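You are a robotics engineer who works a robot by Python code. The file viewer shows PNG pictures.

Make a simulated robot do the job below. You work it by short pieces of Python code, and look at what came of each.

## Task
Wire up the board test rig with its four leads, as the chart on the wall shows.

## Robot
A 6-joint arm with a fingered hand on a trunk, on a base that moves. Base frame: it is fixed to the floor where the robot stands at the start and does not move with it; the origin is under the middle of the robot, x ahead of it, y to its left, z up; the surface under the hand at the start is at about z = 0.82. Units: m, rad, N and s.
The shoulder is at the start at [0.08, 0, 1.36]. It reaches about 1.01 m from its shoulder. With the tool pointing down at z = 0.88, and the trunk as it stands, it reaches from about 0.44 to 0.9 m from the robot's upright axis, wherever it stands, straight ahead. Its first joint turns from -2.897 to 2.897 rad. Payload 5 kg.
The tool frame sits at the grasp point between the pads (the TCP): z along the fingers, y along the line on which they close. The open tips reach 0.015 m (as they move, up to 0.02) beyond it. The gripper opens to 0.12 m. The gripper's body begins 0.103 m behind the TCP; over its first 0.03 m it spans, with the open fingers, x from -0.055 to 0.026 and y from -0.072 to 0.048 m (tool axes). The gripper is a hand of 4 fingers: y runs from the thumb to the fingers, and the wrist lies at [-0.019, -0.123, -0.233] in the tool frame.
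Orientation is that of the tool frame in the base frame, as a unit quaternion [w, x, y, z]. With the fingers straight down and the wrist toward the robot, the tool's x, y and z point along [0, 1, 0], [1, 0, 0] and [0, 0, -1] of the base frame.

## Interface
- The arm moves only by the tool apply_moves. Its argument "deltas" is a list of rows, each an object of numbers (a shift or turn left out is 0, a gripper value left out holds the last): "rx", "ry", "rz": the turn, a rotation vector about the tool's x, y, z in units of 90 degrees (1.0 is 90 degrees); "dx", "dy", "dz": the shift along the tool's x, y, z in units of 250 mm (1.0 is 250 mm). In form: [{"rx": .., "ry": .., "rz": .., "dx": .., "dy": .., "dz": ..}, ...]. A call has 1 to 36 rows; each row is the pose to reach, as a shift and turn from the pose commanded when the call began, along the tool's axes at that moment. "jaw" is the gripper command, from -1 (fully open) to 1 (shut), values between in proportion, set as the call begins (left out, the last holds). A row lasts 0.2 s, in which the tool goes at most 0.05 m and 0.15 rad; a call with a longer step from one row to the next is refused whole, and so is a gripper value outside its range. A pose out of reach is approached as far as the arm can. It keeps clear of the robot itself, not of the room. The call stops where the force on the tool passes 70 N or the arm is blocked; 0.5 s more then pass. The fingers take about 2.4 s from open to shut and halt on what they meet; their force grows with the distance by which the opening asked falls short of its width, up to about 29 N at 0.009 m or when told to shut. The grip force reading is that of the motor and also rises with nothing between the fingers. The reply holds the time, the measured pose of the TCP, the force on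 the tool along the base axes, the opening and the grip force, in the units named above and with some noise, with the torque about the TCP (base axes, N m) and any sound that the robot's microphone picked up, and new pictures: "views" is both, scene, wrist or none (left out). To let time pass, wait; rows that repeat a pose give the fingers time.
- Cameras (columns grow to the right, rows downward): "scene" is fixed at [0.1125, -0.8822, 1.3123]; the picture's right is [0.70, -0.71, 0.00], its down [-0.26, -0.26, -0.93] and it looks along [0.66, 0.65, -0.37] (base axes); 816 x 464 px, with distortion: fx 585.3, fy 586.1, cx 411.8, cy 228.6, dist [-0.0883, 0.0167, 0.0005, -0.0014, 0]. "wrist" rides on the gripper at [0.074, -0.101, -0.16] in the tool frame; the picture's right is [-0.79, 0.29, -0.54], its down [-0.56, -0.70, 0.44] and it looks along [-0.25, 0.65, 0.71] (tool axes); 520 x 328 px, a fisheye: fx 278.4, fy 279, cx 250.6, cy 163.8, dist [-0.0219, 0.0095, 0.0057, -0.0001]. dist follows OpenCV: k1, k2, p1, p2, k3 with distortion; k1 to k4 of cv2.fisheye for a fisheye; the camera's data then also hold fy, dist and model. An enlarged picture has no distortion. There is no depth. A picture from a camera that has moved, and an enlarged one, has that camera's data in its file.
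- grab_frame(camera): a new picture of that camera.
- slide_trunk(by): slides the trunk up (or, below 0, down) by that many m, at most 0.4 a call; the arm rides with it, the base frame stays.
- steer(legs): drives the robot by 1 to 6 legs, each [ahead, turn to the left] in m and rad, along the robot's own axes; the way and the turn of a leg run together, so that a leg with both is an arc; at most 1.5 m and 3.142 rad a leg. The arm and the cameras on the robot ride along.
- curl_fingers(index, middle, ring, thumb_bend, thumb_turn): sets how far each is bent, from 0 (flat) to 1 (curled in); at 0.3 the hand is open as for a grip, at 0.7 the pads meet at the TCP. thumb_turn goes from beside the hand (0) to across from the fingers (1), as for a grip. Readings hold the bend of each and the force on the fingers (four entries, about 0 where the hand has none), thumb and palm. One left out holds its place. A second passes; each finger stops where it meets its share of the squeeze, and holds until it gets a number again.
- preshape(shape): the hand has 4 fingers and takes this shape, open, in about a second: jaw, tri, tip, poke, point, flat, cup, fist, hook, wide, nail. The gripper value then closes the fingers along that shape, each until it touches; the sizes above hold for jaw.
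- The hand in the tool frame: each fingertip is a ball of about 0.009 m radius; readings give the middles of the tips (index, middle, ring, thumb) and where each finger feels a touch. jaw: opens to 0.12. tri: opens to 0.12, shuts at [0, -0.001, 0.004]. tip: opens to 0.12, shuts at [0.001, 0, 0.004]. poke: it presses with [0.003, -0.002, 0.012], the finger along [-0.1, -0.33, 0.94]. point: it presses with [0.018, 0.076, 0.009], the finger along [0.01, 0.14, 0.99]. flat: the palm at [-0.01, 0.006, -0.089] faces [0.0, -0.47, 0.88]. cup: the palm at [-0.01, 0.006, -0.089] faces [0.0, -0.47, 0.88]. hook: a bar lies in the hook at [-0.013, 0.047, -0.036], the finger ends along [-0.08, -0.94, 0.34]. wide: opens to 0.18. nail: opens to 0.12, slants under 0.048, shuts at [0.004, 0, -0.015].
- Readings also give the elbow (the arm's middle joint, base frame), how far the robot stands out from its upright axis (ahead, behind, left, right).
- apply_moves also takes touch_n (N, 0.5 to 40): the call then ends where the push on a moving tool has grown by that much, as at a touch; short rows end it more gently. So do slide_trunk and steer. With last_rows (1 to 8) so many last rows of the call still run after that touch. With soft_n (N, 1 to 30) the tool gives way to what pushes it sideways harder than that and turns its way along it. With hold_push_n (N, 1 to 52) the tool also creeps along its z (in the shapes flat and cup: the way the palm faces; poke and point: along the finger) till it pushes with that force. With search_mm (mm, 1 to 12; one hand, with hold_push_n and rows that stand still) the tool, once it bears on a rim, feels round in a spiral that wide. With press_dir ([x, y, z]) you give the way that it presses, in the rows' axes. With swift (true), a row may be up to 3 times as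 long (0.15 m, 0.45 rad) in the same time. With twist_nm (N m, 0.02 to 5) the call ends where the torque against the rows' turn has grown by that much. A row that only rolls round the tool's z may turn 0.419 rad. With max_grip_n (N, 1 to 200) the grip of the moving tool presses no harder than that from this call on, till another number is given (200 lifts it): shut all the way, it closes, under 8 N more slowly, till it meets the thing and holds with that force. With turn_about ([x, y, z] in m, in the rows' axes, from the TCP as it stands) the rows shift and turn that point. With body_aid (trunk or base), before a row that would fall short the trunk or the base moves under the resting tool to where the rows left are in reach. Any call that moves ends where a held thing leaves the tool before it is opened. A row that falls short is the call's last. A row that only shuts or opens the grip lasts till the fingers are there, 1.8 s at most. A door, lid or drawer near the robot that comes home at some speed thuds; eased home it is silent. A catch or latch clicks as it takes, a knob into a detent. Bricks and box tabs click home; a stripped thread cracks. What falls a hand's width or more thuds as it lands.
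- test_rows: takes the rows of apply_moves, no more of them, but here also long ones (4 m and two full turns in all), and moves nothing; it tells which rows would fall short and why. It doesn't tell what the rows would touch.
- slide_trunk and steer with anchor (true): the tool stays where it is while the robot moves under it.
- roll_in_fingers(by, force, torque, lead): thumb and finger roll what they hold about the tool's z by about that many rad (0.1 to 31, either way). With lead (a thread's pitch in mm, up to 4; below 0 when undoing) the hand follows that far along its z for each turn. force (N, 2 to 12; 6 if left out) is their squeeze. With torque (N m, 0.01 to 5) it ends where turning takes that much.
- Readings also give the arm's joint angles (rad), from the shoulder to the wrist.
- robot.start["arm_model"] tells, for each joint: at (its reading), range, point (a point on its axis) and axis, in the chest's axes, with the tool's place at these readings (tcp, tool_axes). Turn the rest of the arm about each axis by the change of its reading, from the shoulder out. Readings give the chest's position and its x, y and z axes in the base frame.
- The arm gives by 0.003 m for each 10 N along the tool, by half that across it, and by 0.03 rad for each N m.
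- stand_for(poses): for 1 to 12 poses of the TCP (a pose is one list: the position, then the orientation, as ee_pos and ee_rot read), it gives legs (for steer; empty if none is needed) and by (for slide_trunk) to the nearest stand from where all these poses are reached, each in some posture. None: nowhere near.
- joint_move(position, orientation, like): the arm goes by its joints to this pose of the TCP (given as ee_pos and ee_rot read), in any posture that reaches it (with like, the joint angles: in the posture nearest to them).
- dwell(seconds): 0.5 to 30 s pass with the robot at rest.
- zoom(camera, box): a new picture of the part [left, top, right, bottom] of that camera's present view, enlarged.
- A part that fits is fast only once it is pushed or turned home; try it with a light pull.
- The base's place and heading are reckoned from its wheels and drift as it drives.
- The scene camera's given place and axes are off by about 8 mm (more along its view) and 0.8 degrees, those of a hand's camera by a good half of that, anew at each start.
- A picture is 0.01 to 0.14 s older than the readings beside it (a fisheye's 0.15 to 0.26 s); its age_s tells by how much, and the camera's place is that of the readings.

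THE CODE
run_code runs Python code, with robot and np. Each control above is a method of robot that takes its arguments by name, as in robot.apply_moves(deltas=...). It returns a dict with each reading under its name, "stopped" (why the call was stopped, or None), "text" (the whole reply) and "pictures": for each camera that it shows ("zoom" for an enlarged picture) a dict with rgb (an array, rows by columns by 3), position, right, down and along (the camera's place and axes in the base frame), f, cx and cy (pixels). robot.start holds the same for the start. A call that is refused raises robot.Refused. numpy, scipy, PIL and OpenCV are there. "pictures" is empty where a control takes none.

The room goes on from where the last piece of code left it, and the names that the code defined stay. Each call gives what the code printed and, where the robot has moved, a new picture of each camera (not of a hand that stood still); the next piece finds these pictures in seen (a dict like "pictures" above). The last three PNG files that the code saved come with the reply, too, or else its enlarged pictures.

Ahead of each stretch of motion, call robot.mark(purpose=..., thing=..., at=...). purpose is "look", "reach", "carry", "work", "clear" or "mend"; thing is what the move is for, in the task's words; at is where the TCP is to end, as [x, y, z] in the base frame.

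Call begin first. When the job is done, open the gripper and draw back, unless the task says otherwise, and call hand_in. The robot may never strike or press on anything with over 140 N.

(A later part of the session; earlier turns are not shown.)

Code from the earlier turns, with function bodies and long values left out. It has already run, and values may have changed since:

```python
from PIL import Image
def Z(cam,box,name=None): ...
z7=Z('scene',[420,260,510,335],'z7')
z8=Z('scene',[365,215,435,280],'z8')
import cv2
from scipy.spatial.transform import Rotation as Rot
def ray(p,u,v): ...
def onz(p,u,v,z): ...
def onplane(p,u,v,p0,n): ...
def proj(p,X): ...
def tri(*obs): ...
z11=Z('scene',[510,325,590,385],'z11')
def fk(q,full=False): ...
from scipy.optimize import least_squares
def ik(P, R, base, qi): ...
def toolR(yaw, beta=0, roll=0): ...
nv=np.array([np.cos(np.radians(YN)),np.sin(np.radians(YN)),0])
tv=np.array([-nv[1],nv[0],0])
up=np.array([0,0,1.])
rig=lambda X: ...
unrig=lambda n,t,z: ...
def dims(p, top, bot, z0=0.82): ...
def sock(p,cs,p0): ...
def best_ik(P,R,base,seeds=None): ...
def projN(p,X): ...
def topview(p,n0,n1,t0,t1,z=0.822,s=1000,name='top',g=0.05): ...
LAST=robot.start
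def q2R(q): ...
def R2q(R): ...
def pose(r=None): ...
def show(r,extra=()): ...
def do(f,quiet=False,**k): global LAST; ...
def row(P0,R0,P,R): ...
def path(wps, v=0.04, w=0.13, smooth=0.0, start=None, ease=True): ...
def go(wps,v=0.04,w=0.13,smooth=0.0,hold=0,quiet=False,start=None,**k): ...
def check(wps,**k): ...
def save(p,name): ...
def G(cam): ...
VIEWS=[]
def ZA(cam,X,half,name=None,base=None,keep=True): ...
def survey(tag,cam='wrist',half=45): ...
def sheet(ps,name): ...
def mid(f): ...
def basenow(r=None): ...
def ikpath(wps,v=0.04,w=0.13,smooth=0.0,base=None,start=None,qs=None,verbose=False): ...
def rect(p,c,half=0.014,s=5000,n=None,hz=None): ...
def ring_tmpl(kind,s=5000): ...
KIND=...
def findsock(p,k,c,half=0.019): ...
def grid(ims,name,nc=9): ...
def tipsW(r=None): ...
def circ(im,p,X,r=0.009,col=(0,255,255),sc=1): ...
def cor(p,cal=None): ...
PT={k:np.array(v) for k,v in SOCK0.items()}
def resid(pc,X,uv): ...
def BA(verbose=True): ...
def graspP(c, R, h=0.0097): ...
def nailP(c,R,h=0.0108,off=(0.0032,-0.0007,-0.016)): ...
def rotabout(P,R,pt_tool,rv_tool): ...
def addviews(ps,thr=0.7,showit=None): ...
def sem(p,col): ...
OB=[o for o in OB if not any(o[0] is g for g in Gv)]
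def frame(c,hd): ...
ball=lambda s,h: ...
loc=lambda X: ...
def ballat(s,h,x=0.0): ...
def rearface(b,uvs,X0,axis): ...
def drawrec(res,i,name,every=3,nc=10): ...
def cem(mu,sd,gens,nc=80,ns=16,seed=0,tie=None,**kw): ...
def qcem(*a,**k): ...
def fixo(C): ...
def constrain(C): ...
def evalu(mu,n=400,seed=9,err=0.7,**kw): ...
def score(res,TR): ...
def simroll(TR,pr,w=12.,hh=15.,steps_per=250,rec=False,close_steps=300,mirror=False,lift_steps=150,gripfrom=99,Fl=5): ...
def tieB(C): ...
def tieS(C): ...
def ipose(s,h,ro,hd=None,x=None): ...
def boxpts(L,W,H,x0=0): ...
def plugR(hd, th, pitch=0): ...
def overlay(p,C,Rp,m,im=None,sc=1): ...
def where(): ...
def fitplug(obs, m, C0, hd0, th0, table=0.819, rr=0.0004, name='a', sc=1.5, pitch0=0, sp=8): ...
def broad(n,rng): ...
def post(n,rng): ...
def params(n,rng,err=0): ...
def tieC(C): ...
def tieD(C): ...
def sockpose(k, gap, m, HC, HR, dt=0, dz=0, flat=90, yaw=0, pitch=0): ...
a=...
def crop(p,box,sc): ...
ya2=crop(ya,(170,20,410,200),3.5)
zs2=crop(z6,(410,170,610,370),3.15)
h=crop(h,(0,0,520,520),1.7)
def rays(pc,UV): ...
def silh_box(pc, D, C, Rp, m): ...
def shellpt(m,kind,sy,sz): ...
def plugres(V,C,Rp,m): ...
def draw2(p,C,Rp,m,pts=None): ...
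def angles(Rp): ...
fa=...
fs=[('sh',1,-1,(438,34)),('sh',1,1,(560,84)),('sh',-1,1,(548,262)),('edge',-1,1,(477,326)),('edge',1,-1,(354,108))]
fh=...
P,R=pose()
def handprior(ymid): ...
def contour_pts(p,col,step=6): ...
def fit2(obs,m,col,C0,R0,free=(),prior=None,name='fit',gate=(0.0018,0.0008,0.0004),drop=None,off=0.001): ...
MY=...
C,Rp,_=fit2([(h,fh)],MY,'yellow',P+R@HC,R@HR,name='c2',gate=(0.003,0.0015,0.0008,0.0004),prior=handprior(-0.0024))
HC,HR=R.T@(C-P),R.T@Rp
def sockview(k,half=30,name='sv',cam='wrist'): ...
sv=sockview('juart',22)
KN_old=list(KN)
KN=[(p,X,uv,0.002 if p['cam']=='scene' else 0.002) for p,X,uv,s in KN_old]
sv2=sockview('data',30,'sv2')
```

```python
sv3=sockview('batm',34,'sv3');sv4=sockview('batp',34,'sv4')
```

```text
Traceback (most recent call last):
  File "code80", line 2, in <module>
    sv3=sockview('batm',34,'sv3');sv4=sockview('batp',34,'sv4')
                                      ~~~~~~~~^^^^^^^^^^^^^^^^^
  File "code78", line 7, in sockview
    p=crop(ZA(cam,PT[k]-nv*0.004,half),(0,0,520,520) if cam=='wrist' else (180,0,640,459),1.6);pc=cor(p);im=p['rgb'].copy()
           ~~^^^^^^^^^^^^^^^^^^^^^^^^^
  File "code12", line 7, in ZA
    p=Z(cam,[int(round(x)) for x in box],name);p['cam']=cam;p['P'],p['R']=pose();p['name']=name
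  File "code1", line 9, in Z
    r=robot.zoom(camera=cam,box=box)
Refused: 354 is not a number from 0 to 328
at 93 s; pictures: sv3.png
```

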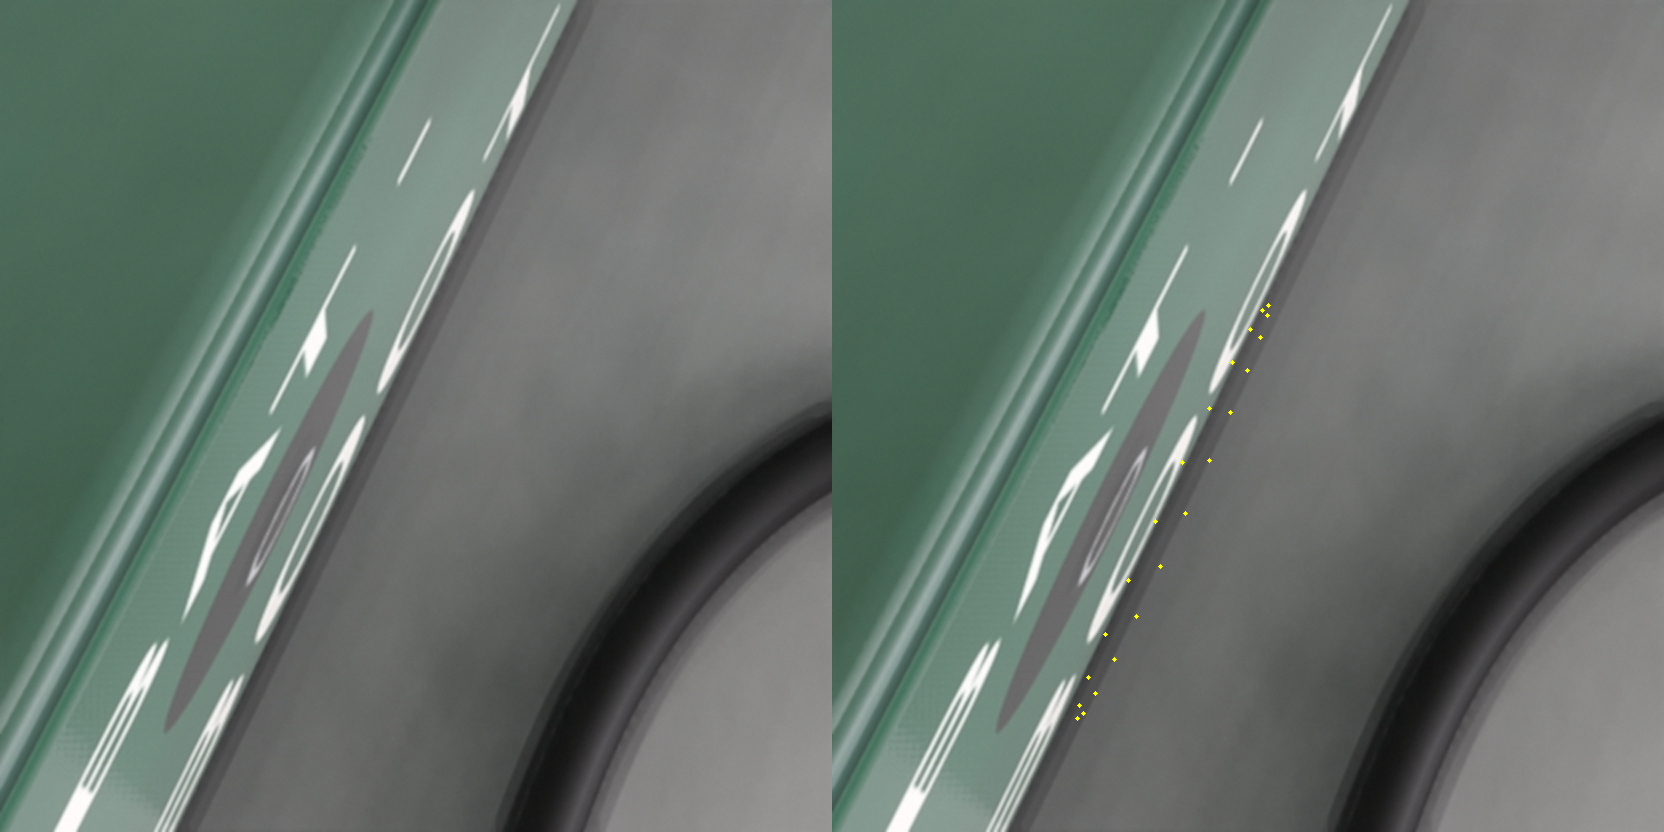

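```python
def camoff(obs,sig=0.003):
    # translation to add to things measured by the wrist camera now, so that they agree with the socket map
    def f(x): return np.r_[np.concatenate([resid(cor(p),PT[k]-x,uv)/0.0002 for p,k,uv in obs]),x/sig]
    s=least_squares(f,np.zeros(3),x_scale=0.001);sd=np.sqrt(np.diag(np.linalg.inv(s.jac.T@s.jac)))
    print('offset(rig) mm',(rig(s.x)*1000).round(1),'sd',(sd*1000).round(1),'res',s.fun[:-3].round(1));return s.x
ob=[(sv,'juart',(310,363)),(sv2,'data',(293.5,360.5)),(sv3,'batm',(280.5,516))]
OFF=camoff(ob)
for ks in sorted({tuple(np.round(p['P'],3)) for p,_,_,_ in OB if p['cam']=='wrist'}):
    o=[(p,k,uv) for p,k,uv,_ in OB if p['cam']=='wrist' and tuple(np.round(p['P'],3))==ks]
    print(rig(np.array(ks)).round(2),len(o),end=' ');
    def f(x): return np.r_[np.concatenate([resid(cor(p),PT[k]-x,uv)/0.0002 for p,k,uv in o]),x/0.003]
    print((rig(least_squares(f,np.zeros(3),x_scale=0.001).x)*1000).round(1))
MY.update(L=0.0255,W=0.0148,H=0.0117,sW=0.0119,sH=0.0079,sS=0.0115,sL=0.0135,cW=0.0005,cH=0.0024)
for ym in (-0.0024,):
    C,Rp,_=fit2([(h,fh)],MY,'yellow',P+R@HC,R@HR,name='c2',gate=(0.003,0.0015,0.0008,0.0004),prior=handprior(ym));print(R.T@(C-P),angles(Rp),rig(C+OFF+Rp[:,0]*(MY['L']/2+MY['sL']))-rig(PT['juart']))
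C,Rp,_=fit2([(h,fh)],MY,'yellow',P+R@HC,R@HR,name='c3',gate=(0.003,0.0015,0.0008,0.0004),prior=handprior(ym),drop=lambda i,u,v:(u<400 and 280<v<500) or (520<u<740));print(R.T@(C-P),angles(Rp),rig(C+OFF+Rp[:,0]*(MY['L']/2+MY['sL']))-rig(PT['juart']))
```

```text
offset(rig) mm [-2.  -1.3 -0. ] sd [0.1 0.3 0.6] res [-3.2 -1.3  0.5 -0.1  2.9  1.2]
[ 0.67 -0.24  1.06] 9 [ 0.7 -0.4  1.8]
[ 0.67 -0.24  1.17] 13 [ 1.3 -0.1 -0. ]
[ 0.67 -0.23  1.05] 9 [ 0.  -0.1 -1.3]
[ 0.7  -0.14  0.93] 6 [0.1 2.7 0.3]
[ 0.69 -0.08  0.99] 7 [-0.7 -2.2  0.9]
[ 0.75 -0.24  0.9 ] 6 [ 0.1  0.2 -0.6]
[0.7  0.06 0.93] 2 [-0.3  0.   0.2]
[0.68 0.22 0.96] 2 [-0.3  0.5 -1.6]
[ 0.8  -0.24  0.84] 1 [-1.3 -0.9  0.5]
[0.63 0.64 0.84] 1 [ 0.2 -0.5  0.1]
[0.62 0.68 0.94] 2 [-1.5  0.8  2.5]
rms 0.91 sd mm [0.1 0.3 0.4] deg [1.9 1.6 1.1] {} off []
[ 0.0071 -0.001  -0.0103] yaw(rig) -1.1 pitch -5.3 left side up -0.8 [-0.0143 -0.0034 -0.0063]
rms 0.47 sd mm [0.1 0.2 0.4] deg [1.2 0.9 0.6] {} off []
[ 0.0072 -0.0012 -0.0106] yaw(rig) 3.1 pitch 0.4 left side up 1.7 [-0.0142 -0.0013 -0.0034]
at 93 s; pictures: c2.png, c3.png
```

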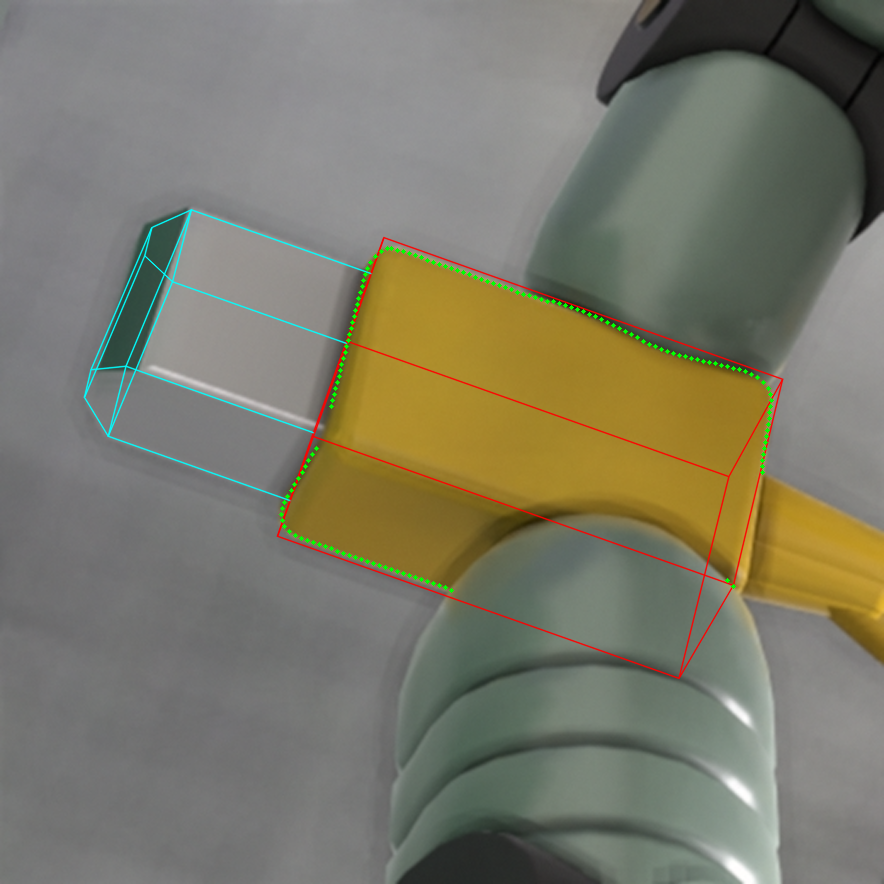

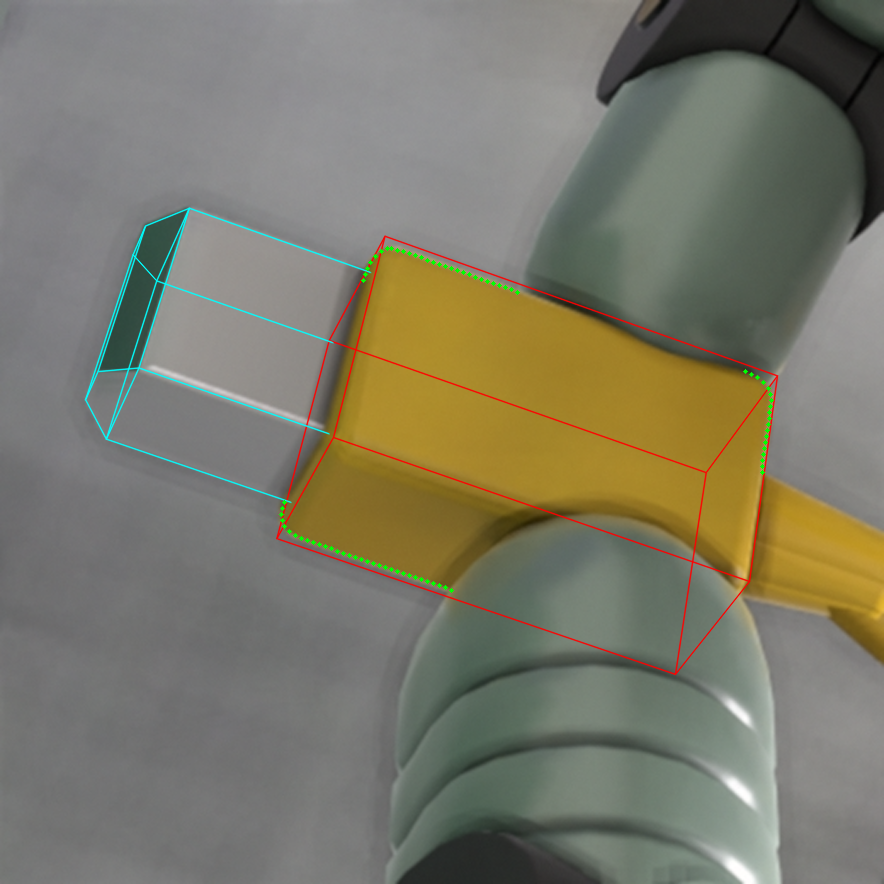

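```python
def autodrop(obs,m,C,Rp,tips=True):
    H_=[];Tp=[]
    for p,_ in obs:
        pc=cor(p);S_=[shellpt(m,'sh',i,j) for i in(1,-1) for j in(1,-1)];S_+=[s*[0,1,1]+[m['L']/2,0,0] for s in S_]
        uv=projN(pc,C+np.array(S_)@Rp.T).astype(np.float32);sc=pc['f']/np.linalg.norm(C-pc['position'])
        H_.append((cv2.convexHull(uv),0.0009*sc))
        Tp.append([(proj(pc,t),0.0105*sc*(1.15 if i else 1)) for i,t in enumerate(tipsW()[::3])] if tips else [])
    return lambda i,u,v: cv2.pointPolygonTest(H_[i][0],(float(u),float(v)),True)>-H_[i][1] or any(np.hypot(u-c[0],v-c[1])<r_ for c,r_ in Tp[i])
C2,Rp2=np.array([0.6996,-0.4804,0.8268]),plugR(7,0)
o2=[(ya2,fa),(zs2,fs)]
_,_,MY=fit2(o2,MY,'yellow',C2,Rp2,free=('L','W','H','sW','sH','sS','sL','cW','cH'),name='c1',drop=lambda i,u,v:(i==0 and u<400 and 150<v<375))
C,Rp,_=fit2([(h,fh)],MY,'yellow',C,Rp,name='c3',prior=handprior(-0.002),drop=autodrop([(h,fh)],MY,C,Rp));print(R.T@(C-P),angles(Rp),rig(C+OFF+Rp[:,0]*(MY['L']/2+MY['sL']))-rig(PT['juart']))
HC,HR=R.T@(C-P),R.T@Rp
def aimpose(k,gap,m,OFF,**kw):
    Pt,Rt=sockpose(k,gap,m,HC,HR,**kw);return Pt-OFF,Rt
tg=aimpose('juart',0.0135,MY,OFF);print((rig(tg[0])-rig(P))*1000)
r=go([tg],v=0.002,w=0.03)
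P,R=pose();h=crop(ZA('wrist',P+R@(HC+HR[:,0]*0.006),38),(0,0,520,520),1.7)
Image.fromarray(draw2(h,P+R@HC,R@HR,MY)['rgb']).save('c3.png')
sv=sockview('juart',22,'sv');sv3=sockview('batm',34,'sv3')
```

```text
rms 0.32 sd mm [0.1 0.4 0.6] deg [0.3 0.1 0.2] {'L': 25.73, 'W': 14.69, 'H': 11.62, 'sW': 11.94, 'sH': 7.86, 'sS': 11.24, 'sL': 13.24, 'cW': 0.55, 'cH': 2.41} off [-0.0002  0.0001 -0.0001]
rms 0.32 sd mm [0.1 0.2 0.4] deg [1.1 0.9 0.6] {} off []
[ 0.0074 -0.0014 -0.011 ] yaw(rig) 3.3 pitch 0.3 left side up 2.6 [-0.0142 -0.001  -0.003 ]
[0.5029 2.1801 3.249 ]
t 93.7 stop None rig [ 0.7955 -0.2351  0.8437] F(rig) [ 0.3 -0.3 -0.5] M [0.03, -0.03, 0.04] open 0.0089 grip 14.1 q [0.382, 0.803, 0.0, 1.04, -0.716, -1.513, 1.518]
   > touch: [[0.005, 0.0057, -0.0149], -, -, [0.0032, -0.0086, -0.0173]]
   > joints allow a turn about the tool's z of: [0.524, -2.967]
at 94 s; pictures: scene, wrist, c3.png, sv.png, sv3.png
```

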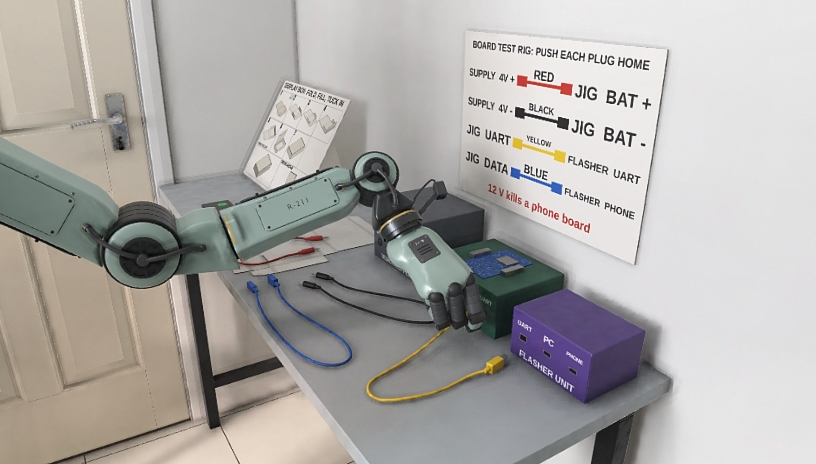

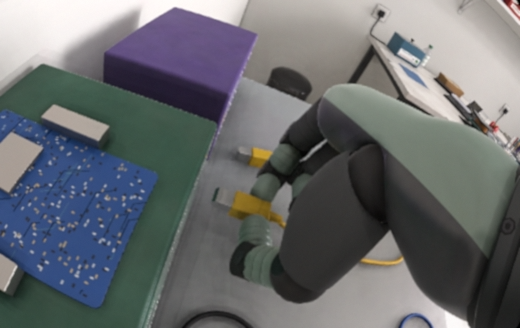

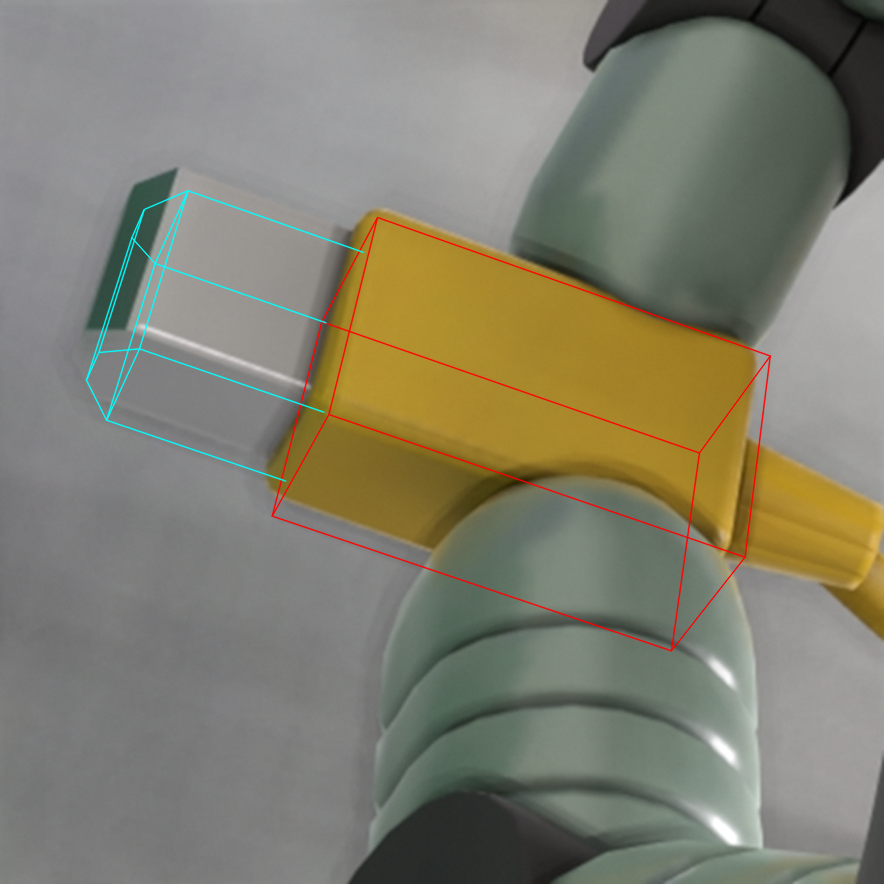

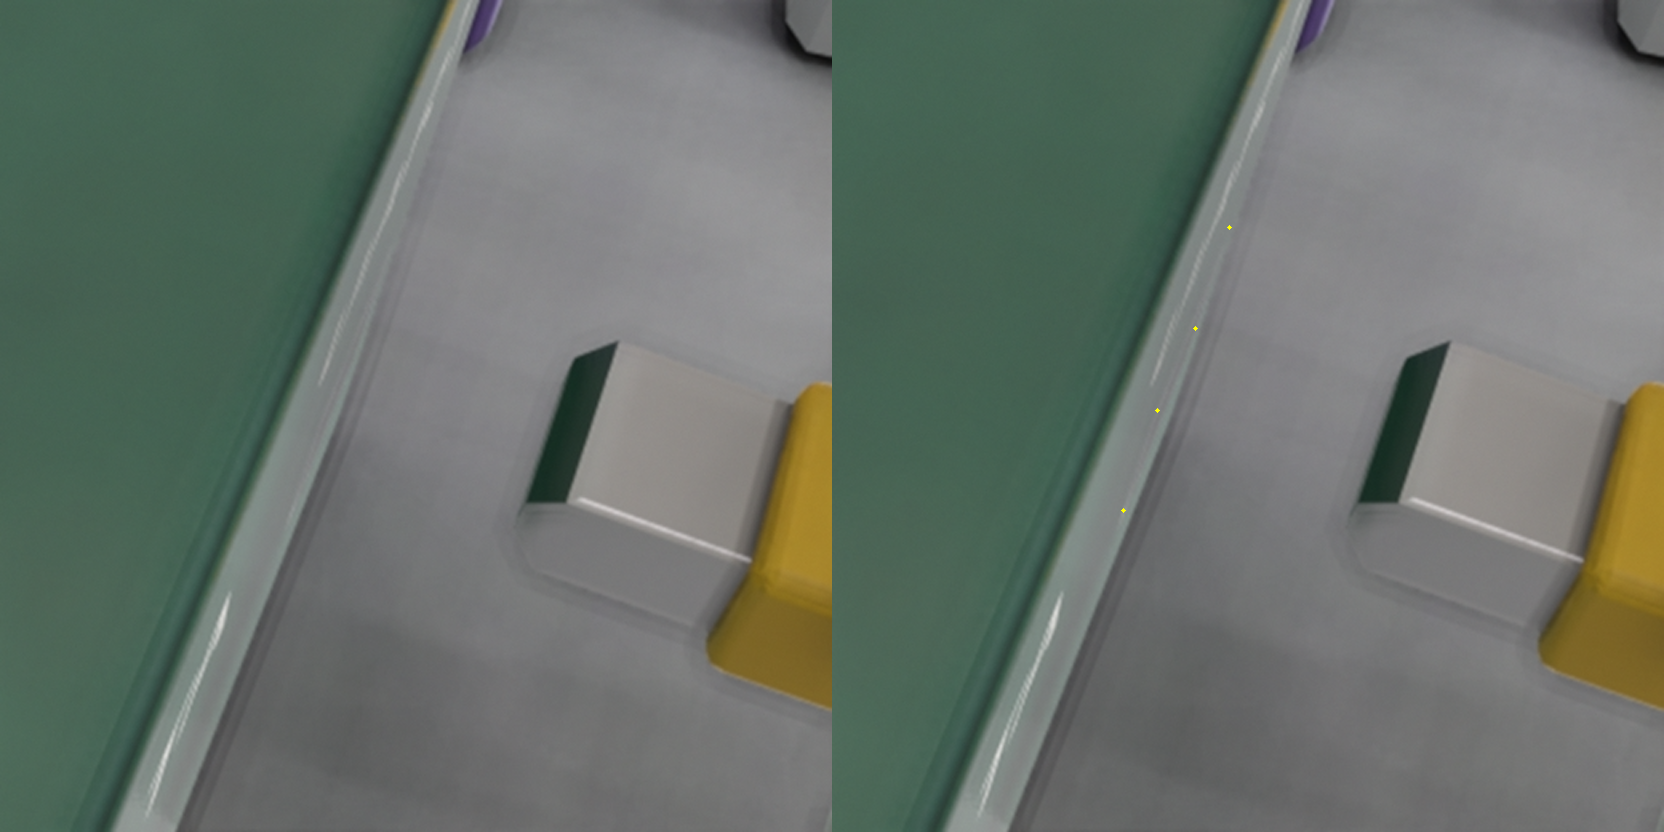

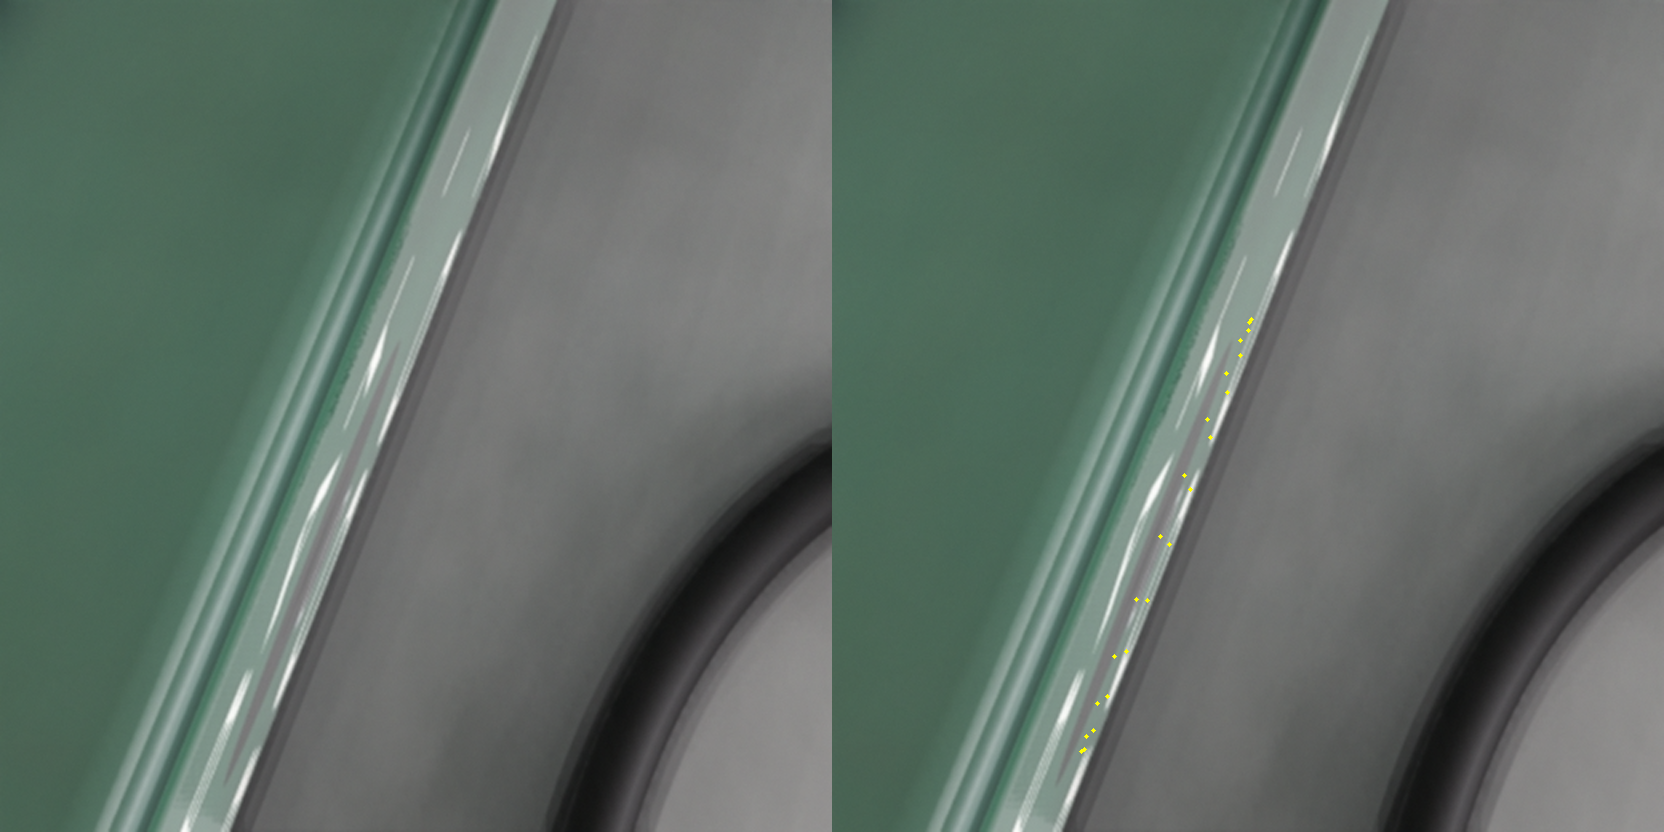

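```python
ms=[]
for p in VIEWS+[h,sv,a]:
    if p['cam']=='wrist': ms.append(np.r_[p['R'].T@(p['position']-p['P']),Rot.from_matrix(p['R'].T@np.c_[p['right'],p['down'],p['along']]).as_rotvec()])
ms=np.unique(np.round(ms,5),axis=0);print(ms.mean(0),ms.std(0),len(ms))
MOUNT=ms.mean(0);MR=Rot.from_rotvec(MOUNT[3:]).as_matrix()
def campose(p):
    M=np.c_[p['right'],p['down'],p['along']];U,_,Vt=np.linalg.svd(M);R=U@Vt@MR.T;return p['position']-R@MOUNT[:3],R
def rel(d,v=0.002,**k):
    P,R=pose();return go([(P+np.array(d),R)],v=v,**k)
def tipdepth(k,m):
    P,R=campose(G('wrist'));return rig(P+OFF+R@(HC+HR[:,0]*(m['L']/2+m['sL'])))-rig(PT[k])
print(tipdepth('juart',MY))
robot.mark(purpose='work',thing='yellow lead plug into JIG UART',at=(pose()[0]+nv*0.026).tolist())
r=rel(nv*0.026,v=0.002,touch_n=4);print(r['finger forces'],tipdepth('juart',MY))
P,R=pose();h=crop(ZA('wrist',P+R@(HC+HR[:,0]*0.006),38),(0,0,520,520),1.7);save(h,'c3')
```

```text
[ 0.0736 -0.1012 -0.1601 -0.6078  0.8397  2.4535] [0.0007 0.0007 0.0009 0.0011 0.0029 0.0009] 10
[-0.0149 -0.0001 -0.0011]
t 96.8 stop stopped in row 12: the force on the tool changed by as much as was asked; the commanded pose now lies on the row's line, as far along as the tool got rig [ 0.8117 -0.235   0.8441] F(rig) [-1.5  0.8  0.2] M [0.0, -0.03, 0.0] open 0.0087 grip 14.1 q [0.379, 0.853, 0.0, 0.935, -0.719, -1.475, 1.555]
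   > touch: [[0.005, 0.0064, -0.0154], -, -, [0.0036, -0.0091, -0.0163]]
   > joints allow a turn about the tool's z of: [0.349, -2.793]
   > stopped in row 12: the force on the tool changed by as much as was asked; the commanded pose now lies on the row's line, as far along as the tool got
[12.1, 0.1, 0.0, 0.1, 12.5, 0.0] [-0.0003 -0.0005 -0.0023]
at 97 s; pictures: scene, wrist, c3.png
```

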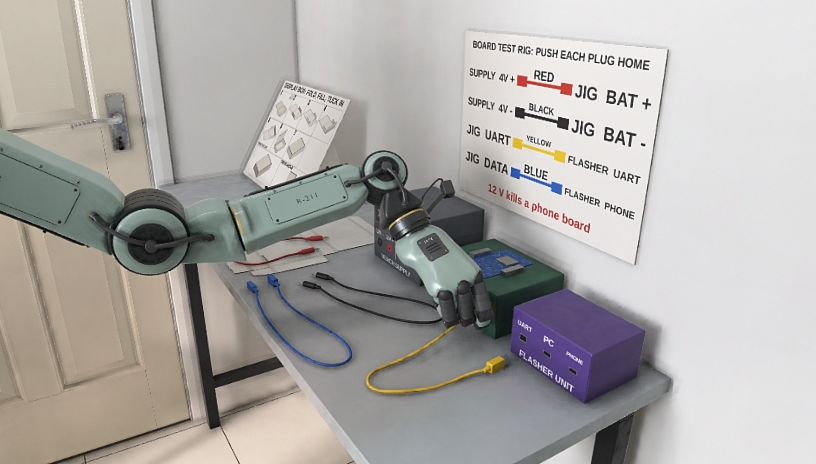

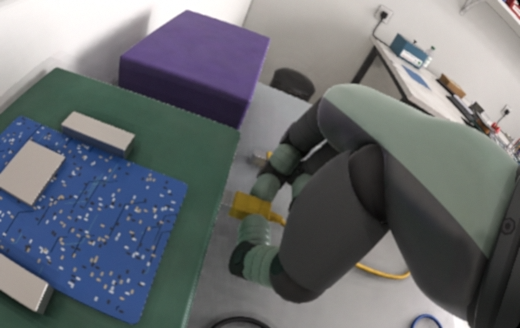

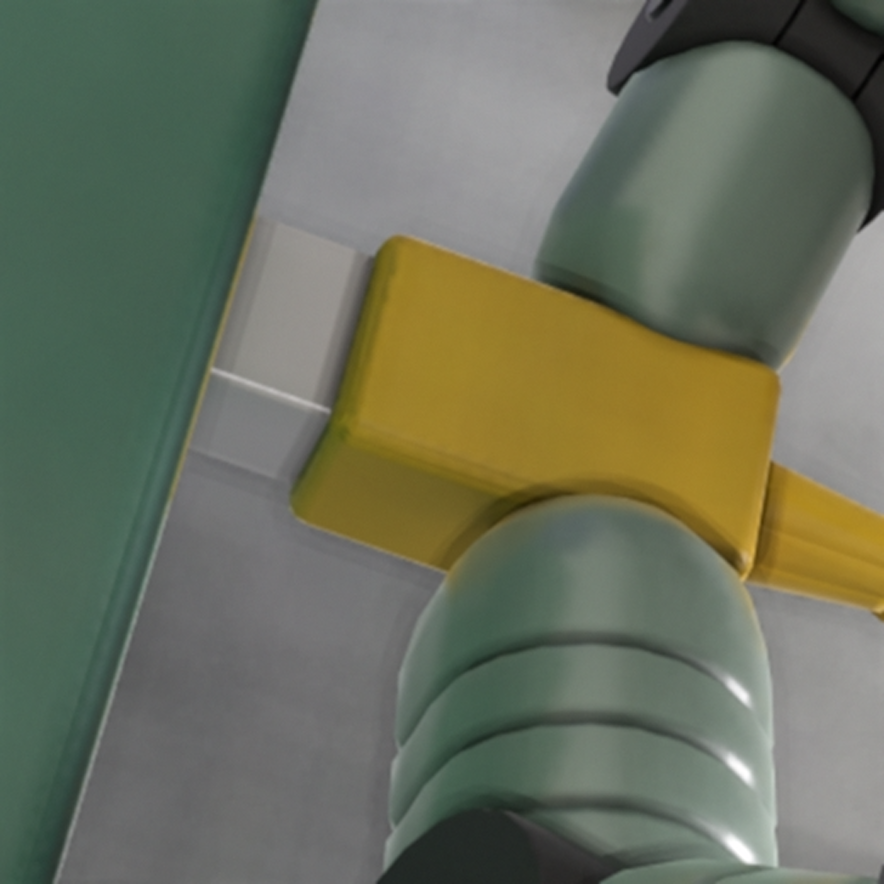

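```python
def press(F,search=None,rows=2,**k):
    P,R=pose();kw=dict(deltas=[{}]*rows,hold_push_n=F,press_dir=[float(x) for x in R.T@nv],**k)
    if search: kw['search_mm']=search
    r=do(robot.apply_moves,**kw);print('moved',((rig(pose()[0])-rig(P))*1000).round(1),r['finger forces'],r['fingertips'][::3]);return r
def handview(name='c3',half=38):
    global h
    P,R=pose();h=crop(ZA('wrist',P+R@(HC+HR[:,0]*0.006),half),(0,0,520,520),1.7);save(h,name);return h
r=press(10,2);print(tipdepth('juart',MY));_=handview()
```

```text
t 102.7 stop stopped in row 2: it sank and bears again, or is held from two sides; the commanded pose is now the measured one rig [ 0.8168 -0.237   0.8415] F(rig) [-5.2  0.4  0.6] M [-0.02, -0.04, 0.07] open 0.0089 grip 14.1 q [0.393, 0.838, 0.0, 0.96, -0.682, -1.436, 1.571]
   > mean force: [-4.86, 2.0, 0.07]
   > touch: [[0.0049, 0.0062, -0.0163], -, -, [0.0051, -0.0099, -0.0146]]
   > joints allow a turn about the tool's z of: [0.349, -2.793]
   > the tool went since the first touch: [0.0055, -0.0027, -0.0024]
   > stopped in row 2: it sank and bears again, or is held from two sides; the commanded pose is now the measured one
moved [ 5.2 -2.  -2.6] [12.7, 0.1, 0.0, 0.1, 17.7, 0.1] [[0.0045, 0.0119, -0.0149], [0.0033, -0.0158, -0.017]]
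[ 0.005  -0.0009 -0.0013]
at 103 s; pictures: scene, wrist, c3.png
```

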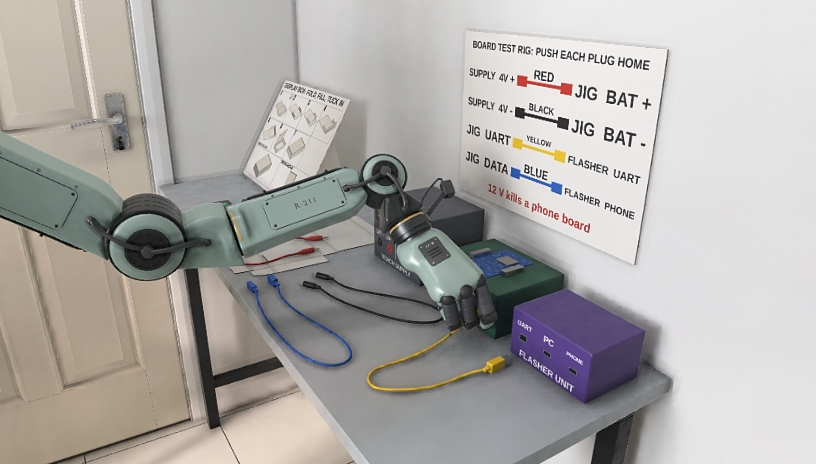

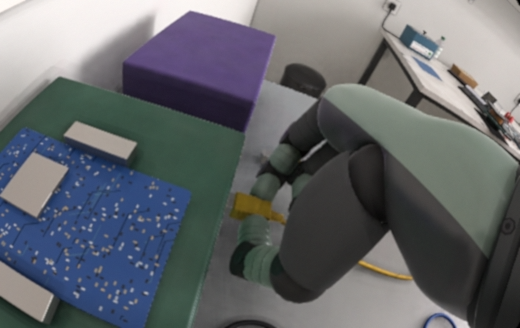

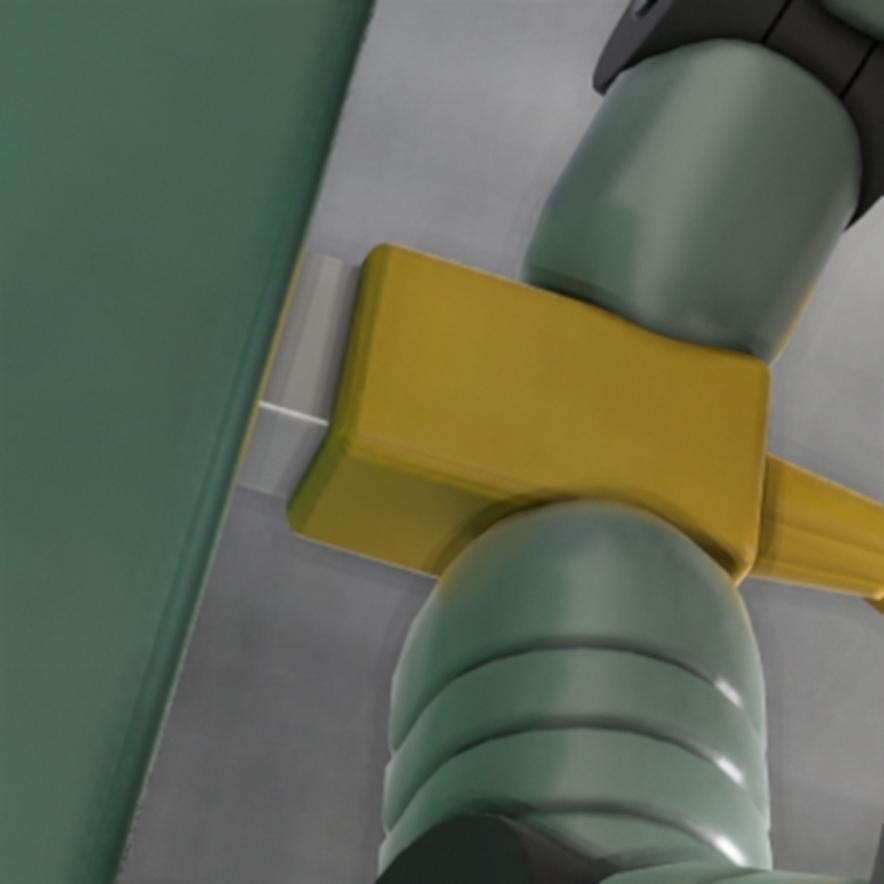

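```python
FN=float(rig(PT['juart'])[0])
ZTOP=dict(jig=rig(onplane(cor(z7),605,224,PT['juart'],nv))[2],fl=rig(onplane(cor(z11),724,236,PT['fuart'],nv))[2],sup=rig(onplane(cor(z8),553,62,PT['s4p'],nv))[2]);print(ZTOP)
def edgeoff(p,uvs,box):
    return FN-np.mean([rig(onz(cor(p),*uv,ZTOP[box]-0.001))[0] for uv in uvs])
def refit(feats,m,col,ymid=-0.002,name='c2',extra=None):
    global HC,HR
    P,R=campose(h);C,Rp=P+R@HC,R@HR
    pri=lambda C,Rp,m:[((R.T@(C-P))[1]-ymid)/0.0008]
    Pm,Rm=pose();dr=autodrop([(h,feats)],m,C,Rp)
    C,Rp,_=fit2([(h,feats)],m,col,C,Rp,name=name,prior=pri,drop=lambda i,u,v:dr(i,u,v) or (extra and extra(u,v)))
    HC,HR=R.T@(C-P),R.T@Rp;print('in hand',HC,angles(Rp));return C,Rp
C,Rp=refit([('edge',-1,1,(305,250)),('edge',-1,1,(360,265)),('edge',1,1,(263,404)),('edge',1,1,(327,422))],MY,'yellow',extra=lambda u,v:u<275)
on=edgeoff(h,[(374,0),(122,880)],'jig');print('n offset',on,'body front to face',FN-(rig(C+Rp[:,0]*MY['L']/2)[0]+on), 'tip',rig(C+OFF+Rp[:,0]*(MY['L']/2+MY['sL']))-rig(PT['juart']))
```

```text
{'jig': np.float64(0.8964804224490848), 'fl': np.float64(0.8961444736431173), 'sup': np.float64(0.9437324485500933)}
rms 0.33 sd mm [0.2 0.3 0.5] deg [0.9 2.6 2.2] {} off []
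in hand [ 0.0077 -0.0011 -0.0121] yaw(rig) 2.4 pitch 2.4 left side up 4.5
n offset 0.00039389872326534014 body front to face 0.00603284069454435 tip [ 0.0048 -0.0003 -0.0005]
at 103 s; pictures: c2.png
```

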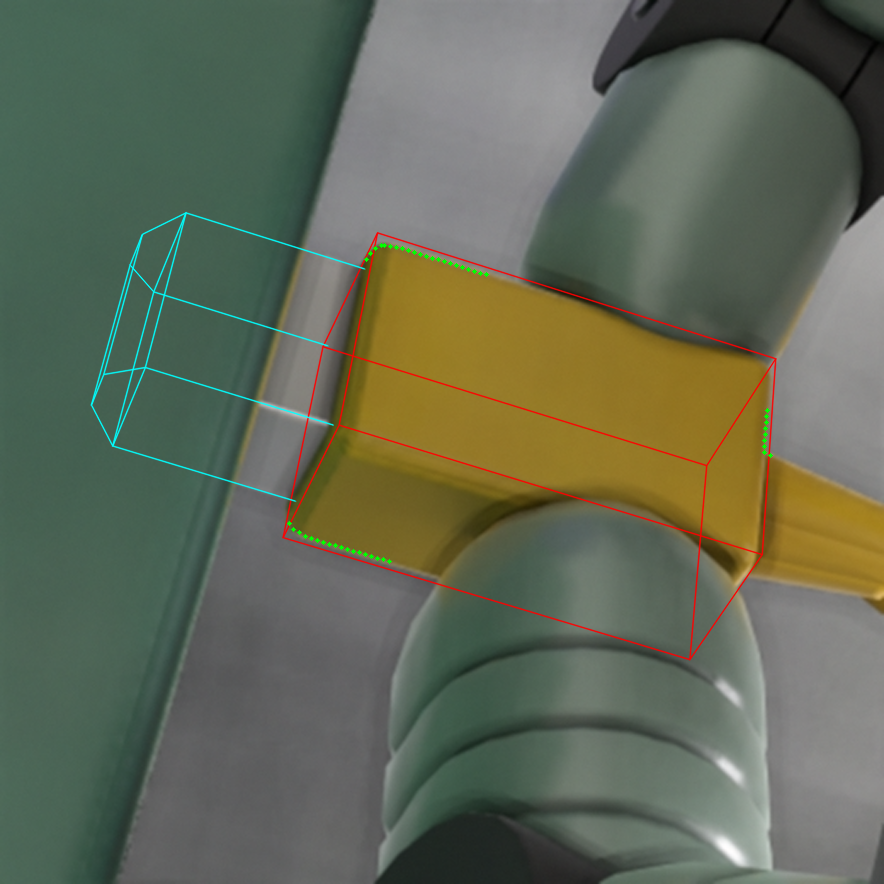

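```python
r=rel(tv*0.0012+up*0.0008,v=0.001,hold=2,max_grip_n=22);print(r['finger forces'])
r=press(18,rows=10);_=handview()
```

```text
t 103.5 stop None rig [ 0.8171 -0.2364  0.8415] F(rig) [-5.8 -1.   0.7] M [0.0, -0.04, 0.03] open 0.0081 grip 21.7 q [0.391, 0.838, 0.0, 0.96, -0.682, -1.436, 1.573]
   > mean force: [-5.47, 0.83, 0.41]
   > touch: [[0.0038, 0.0059, -0.0151], -, -, [0.0049, -0.0091, -0.0147]]
   > joints allow a turn about the tool's z of: [0.349, -2.793]
[20.0, 0.0, 0.0, 0.1, 23.2, 0.0]
t 105.7 stop None rig [ 0.8204 -0.2361  0.8408] F(rig) [-15.7   0.1   1.4] M [-0.01, -0.26, -0.08] open 0.0085 grip 22.4 q [0.389, 0.859, 0.0, 0.916, -0.686, -1.424, 1.592]
   > mean force: [-13.81, 3.14, 0.35]
   > touch: [[0.0062, 0.0059, -0.0158], -, -, [0.0019, -0.0082, -0.0162]]
   > joints allow a turn about the tool's z of: [0.349, -2.618]
moved [ 3.3  0.3 -0.7] [20.2, 0.0, 0.0, 0.1, 23.3, 0.1] [[0.0076, 0.0119, -0.0148], [0.0003, -0.0149, -0.0186]]
at 106 s; pictures: scene, wrist, c3.png
```

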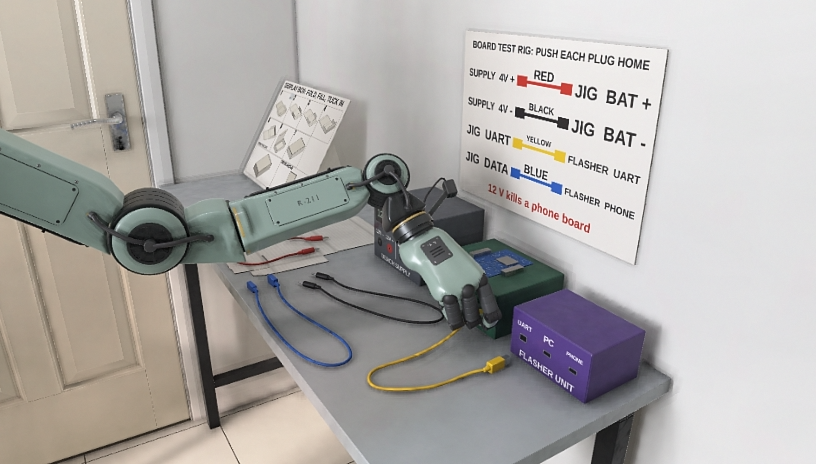

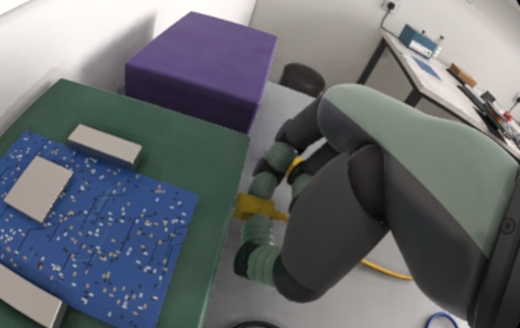

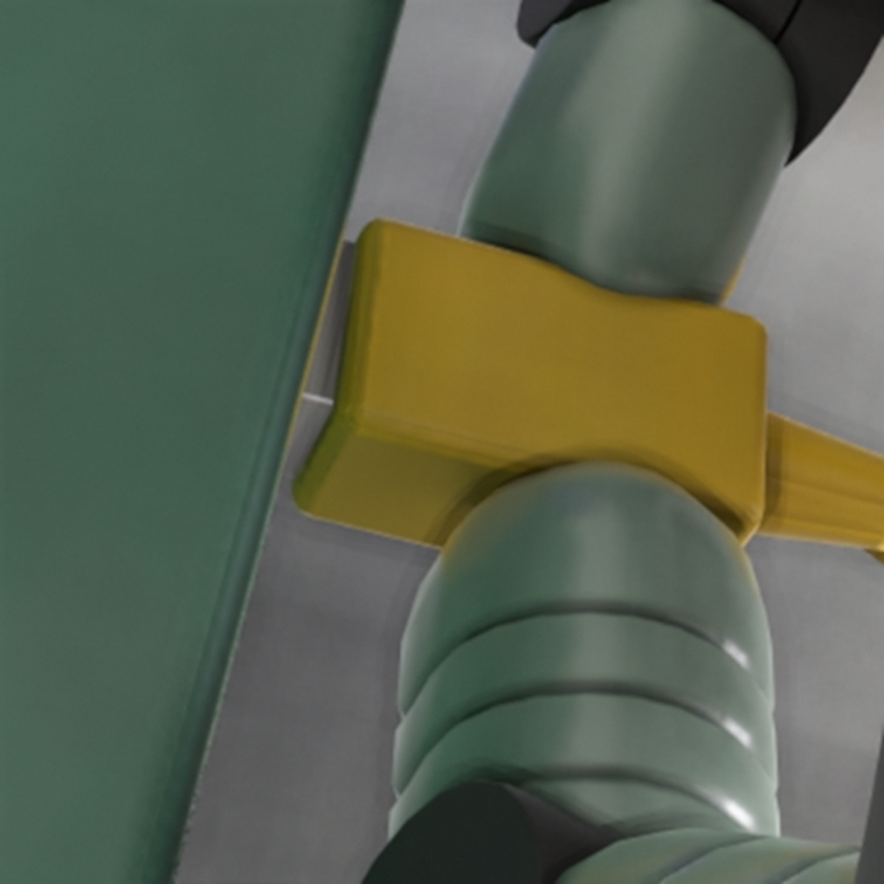

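```python
import inspect
handview('c3')
w=G('wrist');save(w,'w')
s=ZA('scene',PT['juart'],60);save(s,'s')
print(LAST['text'])
```

```text
clock: 105.7
ee_pos: [0.747, -0.4133, 0.8408]
ee_rot: [0.055, 0.973, -0.157, 0.158]
contact_force: [-15.3, 3.6, 1.4]
mean force: [-13.81, 3.14, 0.35]
moment: [-0.01, -0.26, -0.08]
opening: 0.0085
grip_force: 22.4
shape: nail
bend: [0.75, 1.0, 1.0, 0.48, 1.0]
finger forces: [20.2, 0.0, 0.0, 0.1, 23.3, 0.1]
fingertips: [[0.0076, 0.0119, -0.0148], [-0.0109, -0.0022, -0.0689], [-0.0326, -0.0046, -0.0788], [0.0003, -0.0149, -0.0186]]
touch: [[0.0062, 0.0059, -0.0158], -, -, [0.0019, -0.0082, -0.0162]]
joint angles: [0.389, 0.859, 0.0, 0.916, -0.686, -1.424, 1.592]
elbow: [0.3854, -0.1271, 1.0188]
joints allow a turn about the tool's z of: [0.349, -2.618]
trunk travel left (down, up): [-0.532, 0.308]
robot x, y, heading: [0.0004, 0.002, 0.001]
stands out: [0.818, 0.296, 0.338, 0.474]
chest position: [-0.0017, -0.0002, 1.2529]
chest axes: [[1.0, -0.0001, 0.002], [0.0001, 1.0, -0.0004], [-0.002, 0.0004, 1.0]]
at 106 s; pictures: c3.png, w.png, s.png
```

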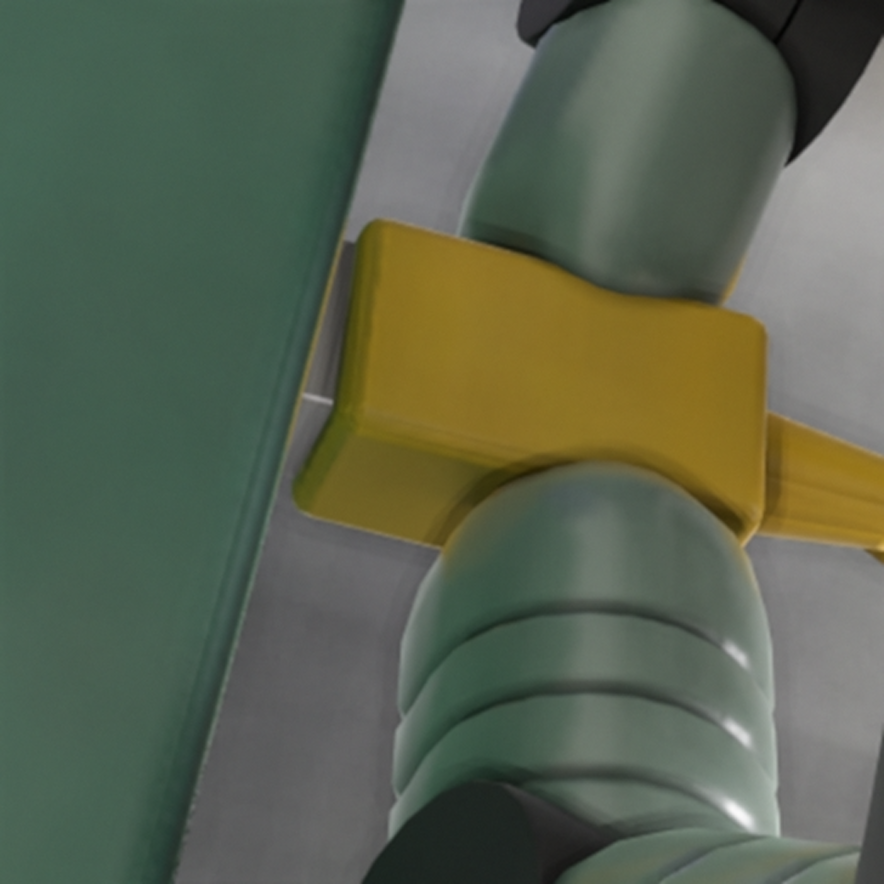

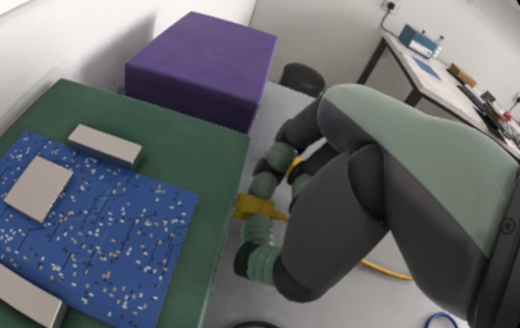

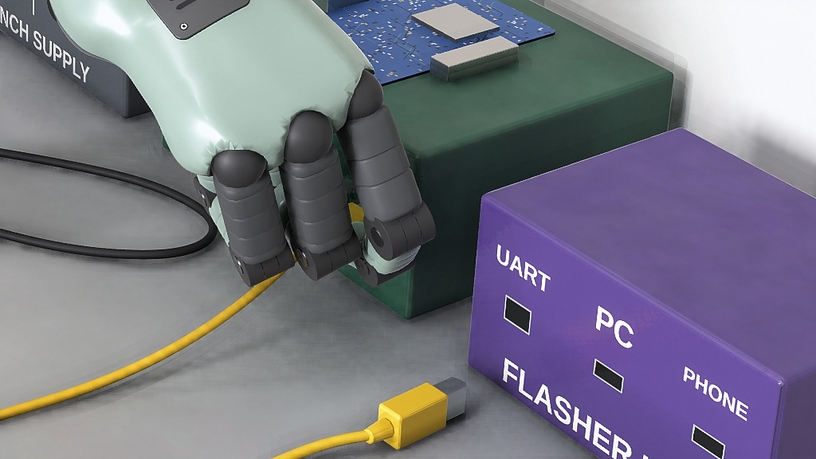

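```python
eo=edgeoff(h,[(404,0),(174,880)],'jig');print('edge off',eo, 'cam',rig(cor(h)['position']))
C,Rp=refit([('edge',1,1,(318,399)),('edge',-1,1,(350,242))],MY,'yellow',name='c2')
print('front of body to face mm',(FN-(rig(C+Rp[:,0]*MY['L']/2)[0]+eo))*1000, rig(C+Rp[:,0]*MY['L']/2)-rig(PT['juart']))
```

```text
edge off -0.0016707075703384922 cam [ 0.8514 -0.1303  1.0077]
rms 0.47 sd mm [0.7 0.5 0.8] deg [1.1 7.6 5.6] {} off []
in hand [ 0.0186 -0.0014 -0.0061] yaw(rig) -15.4 pitch -26.2 left side up -0.5
front of body to face mm -7.764574095699528 [ 0.0094 -0.0065 -0.0113]
at 106 s; pictures: c2.png
```

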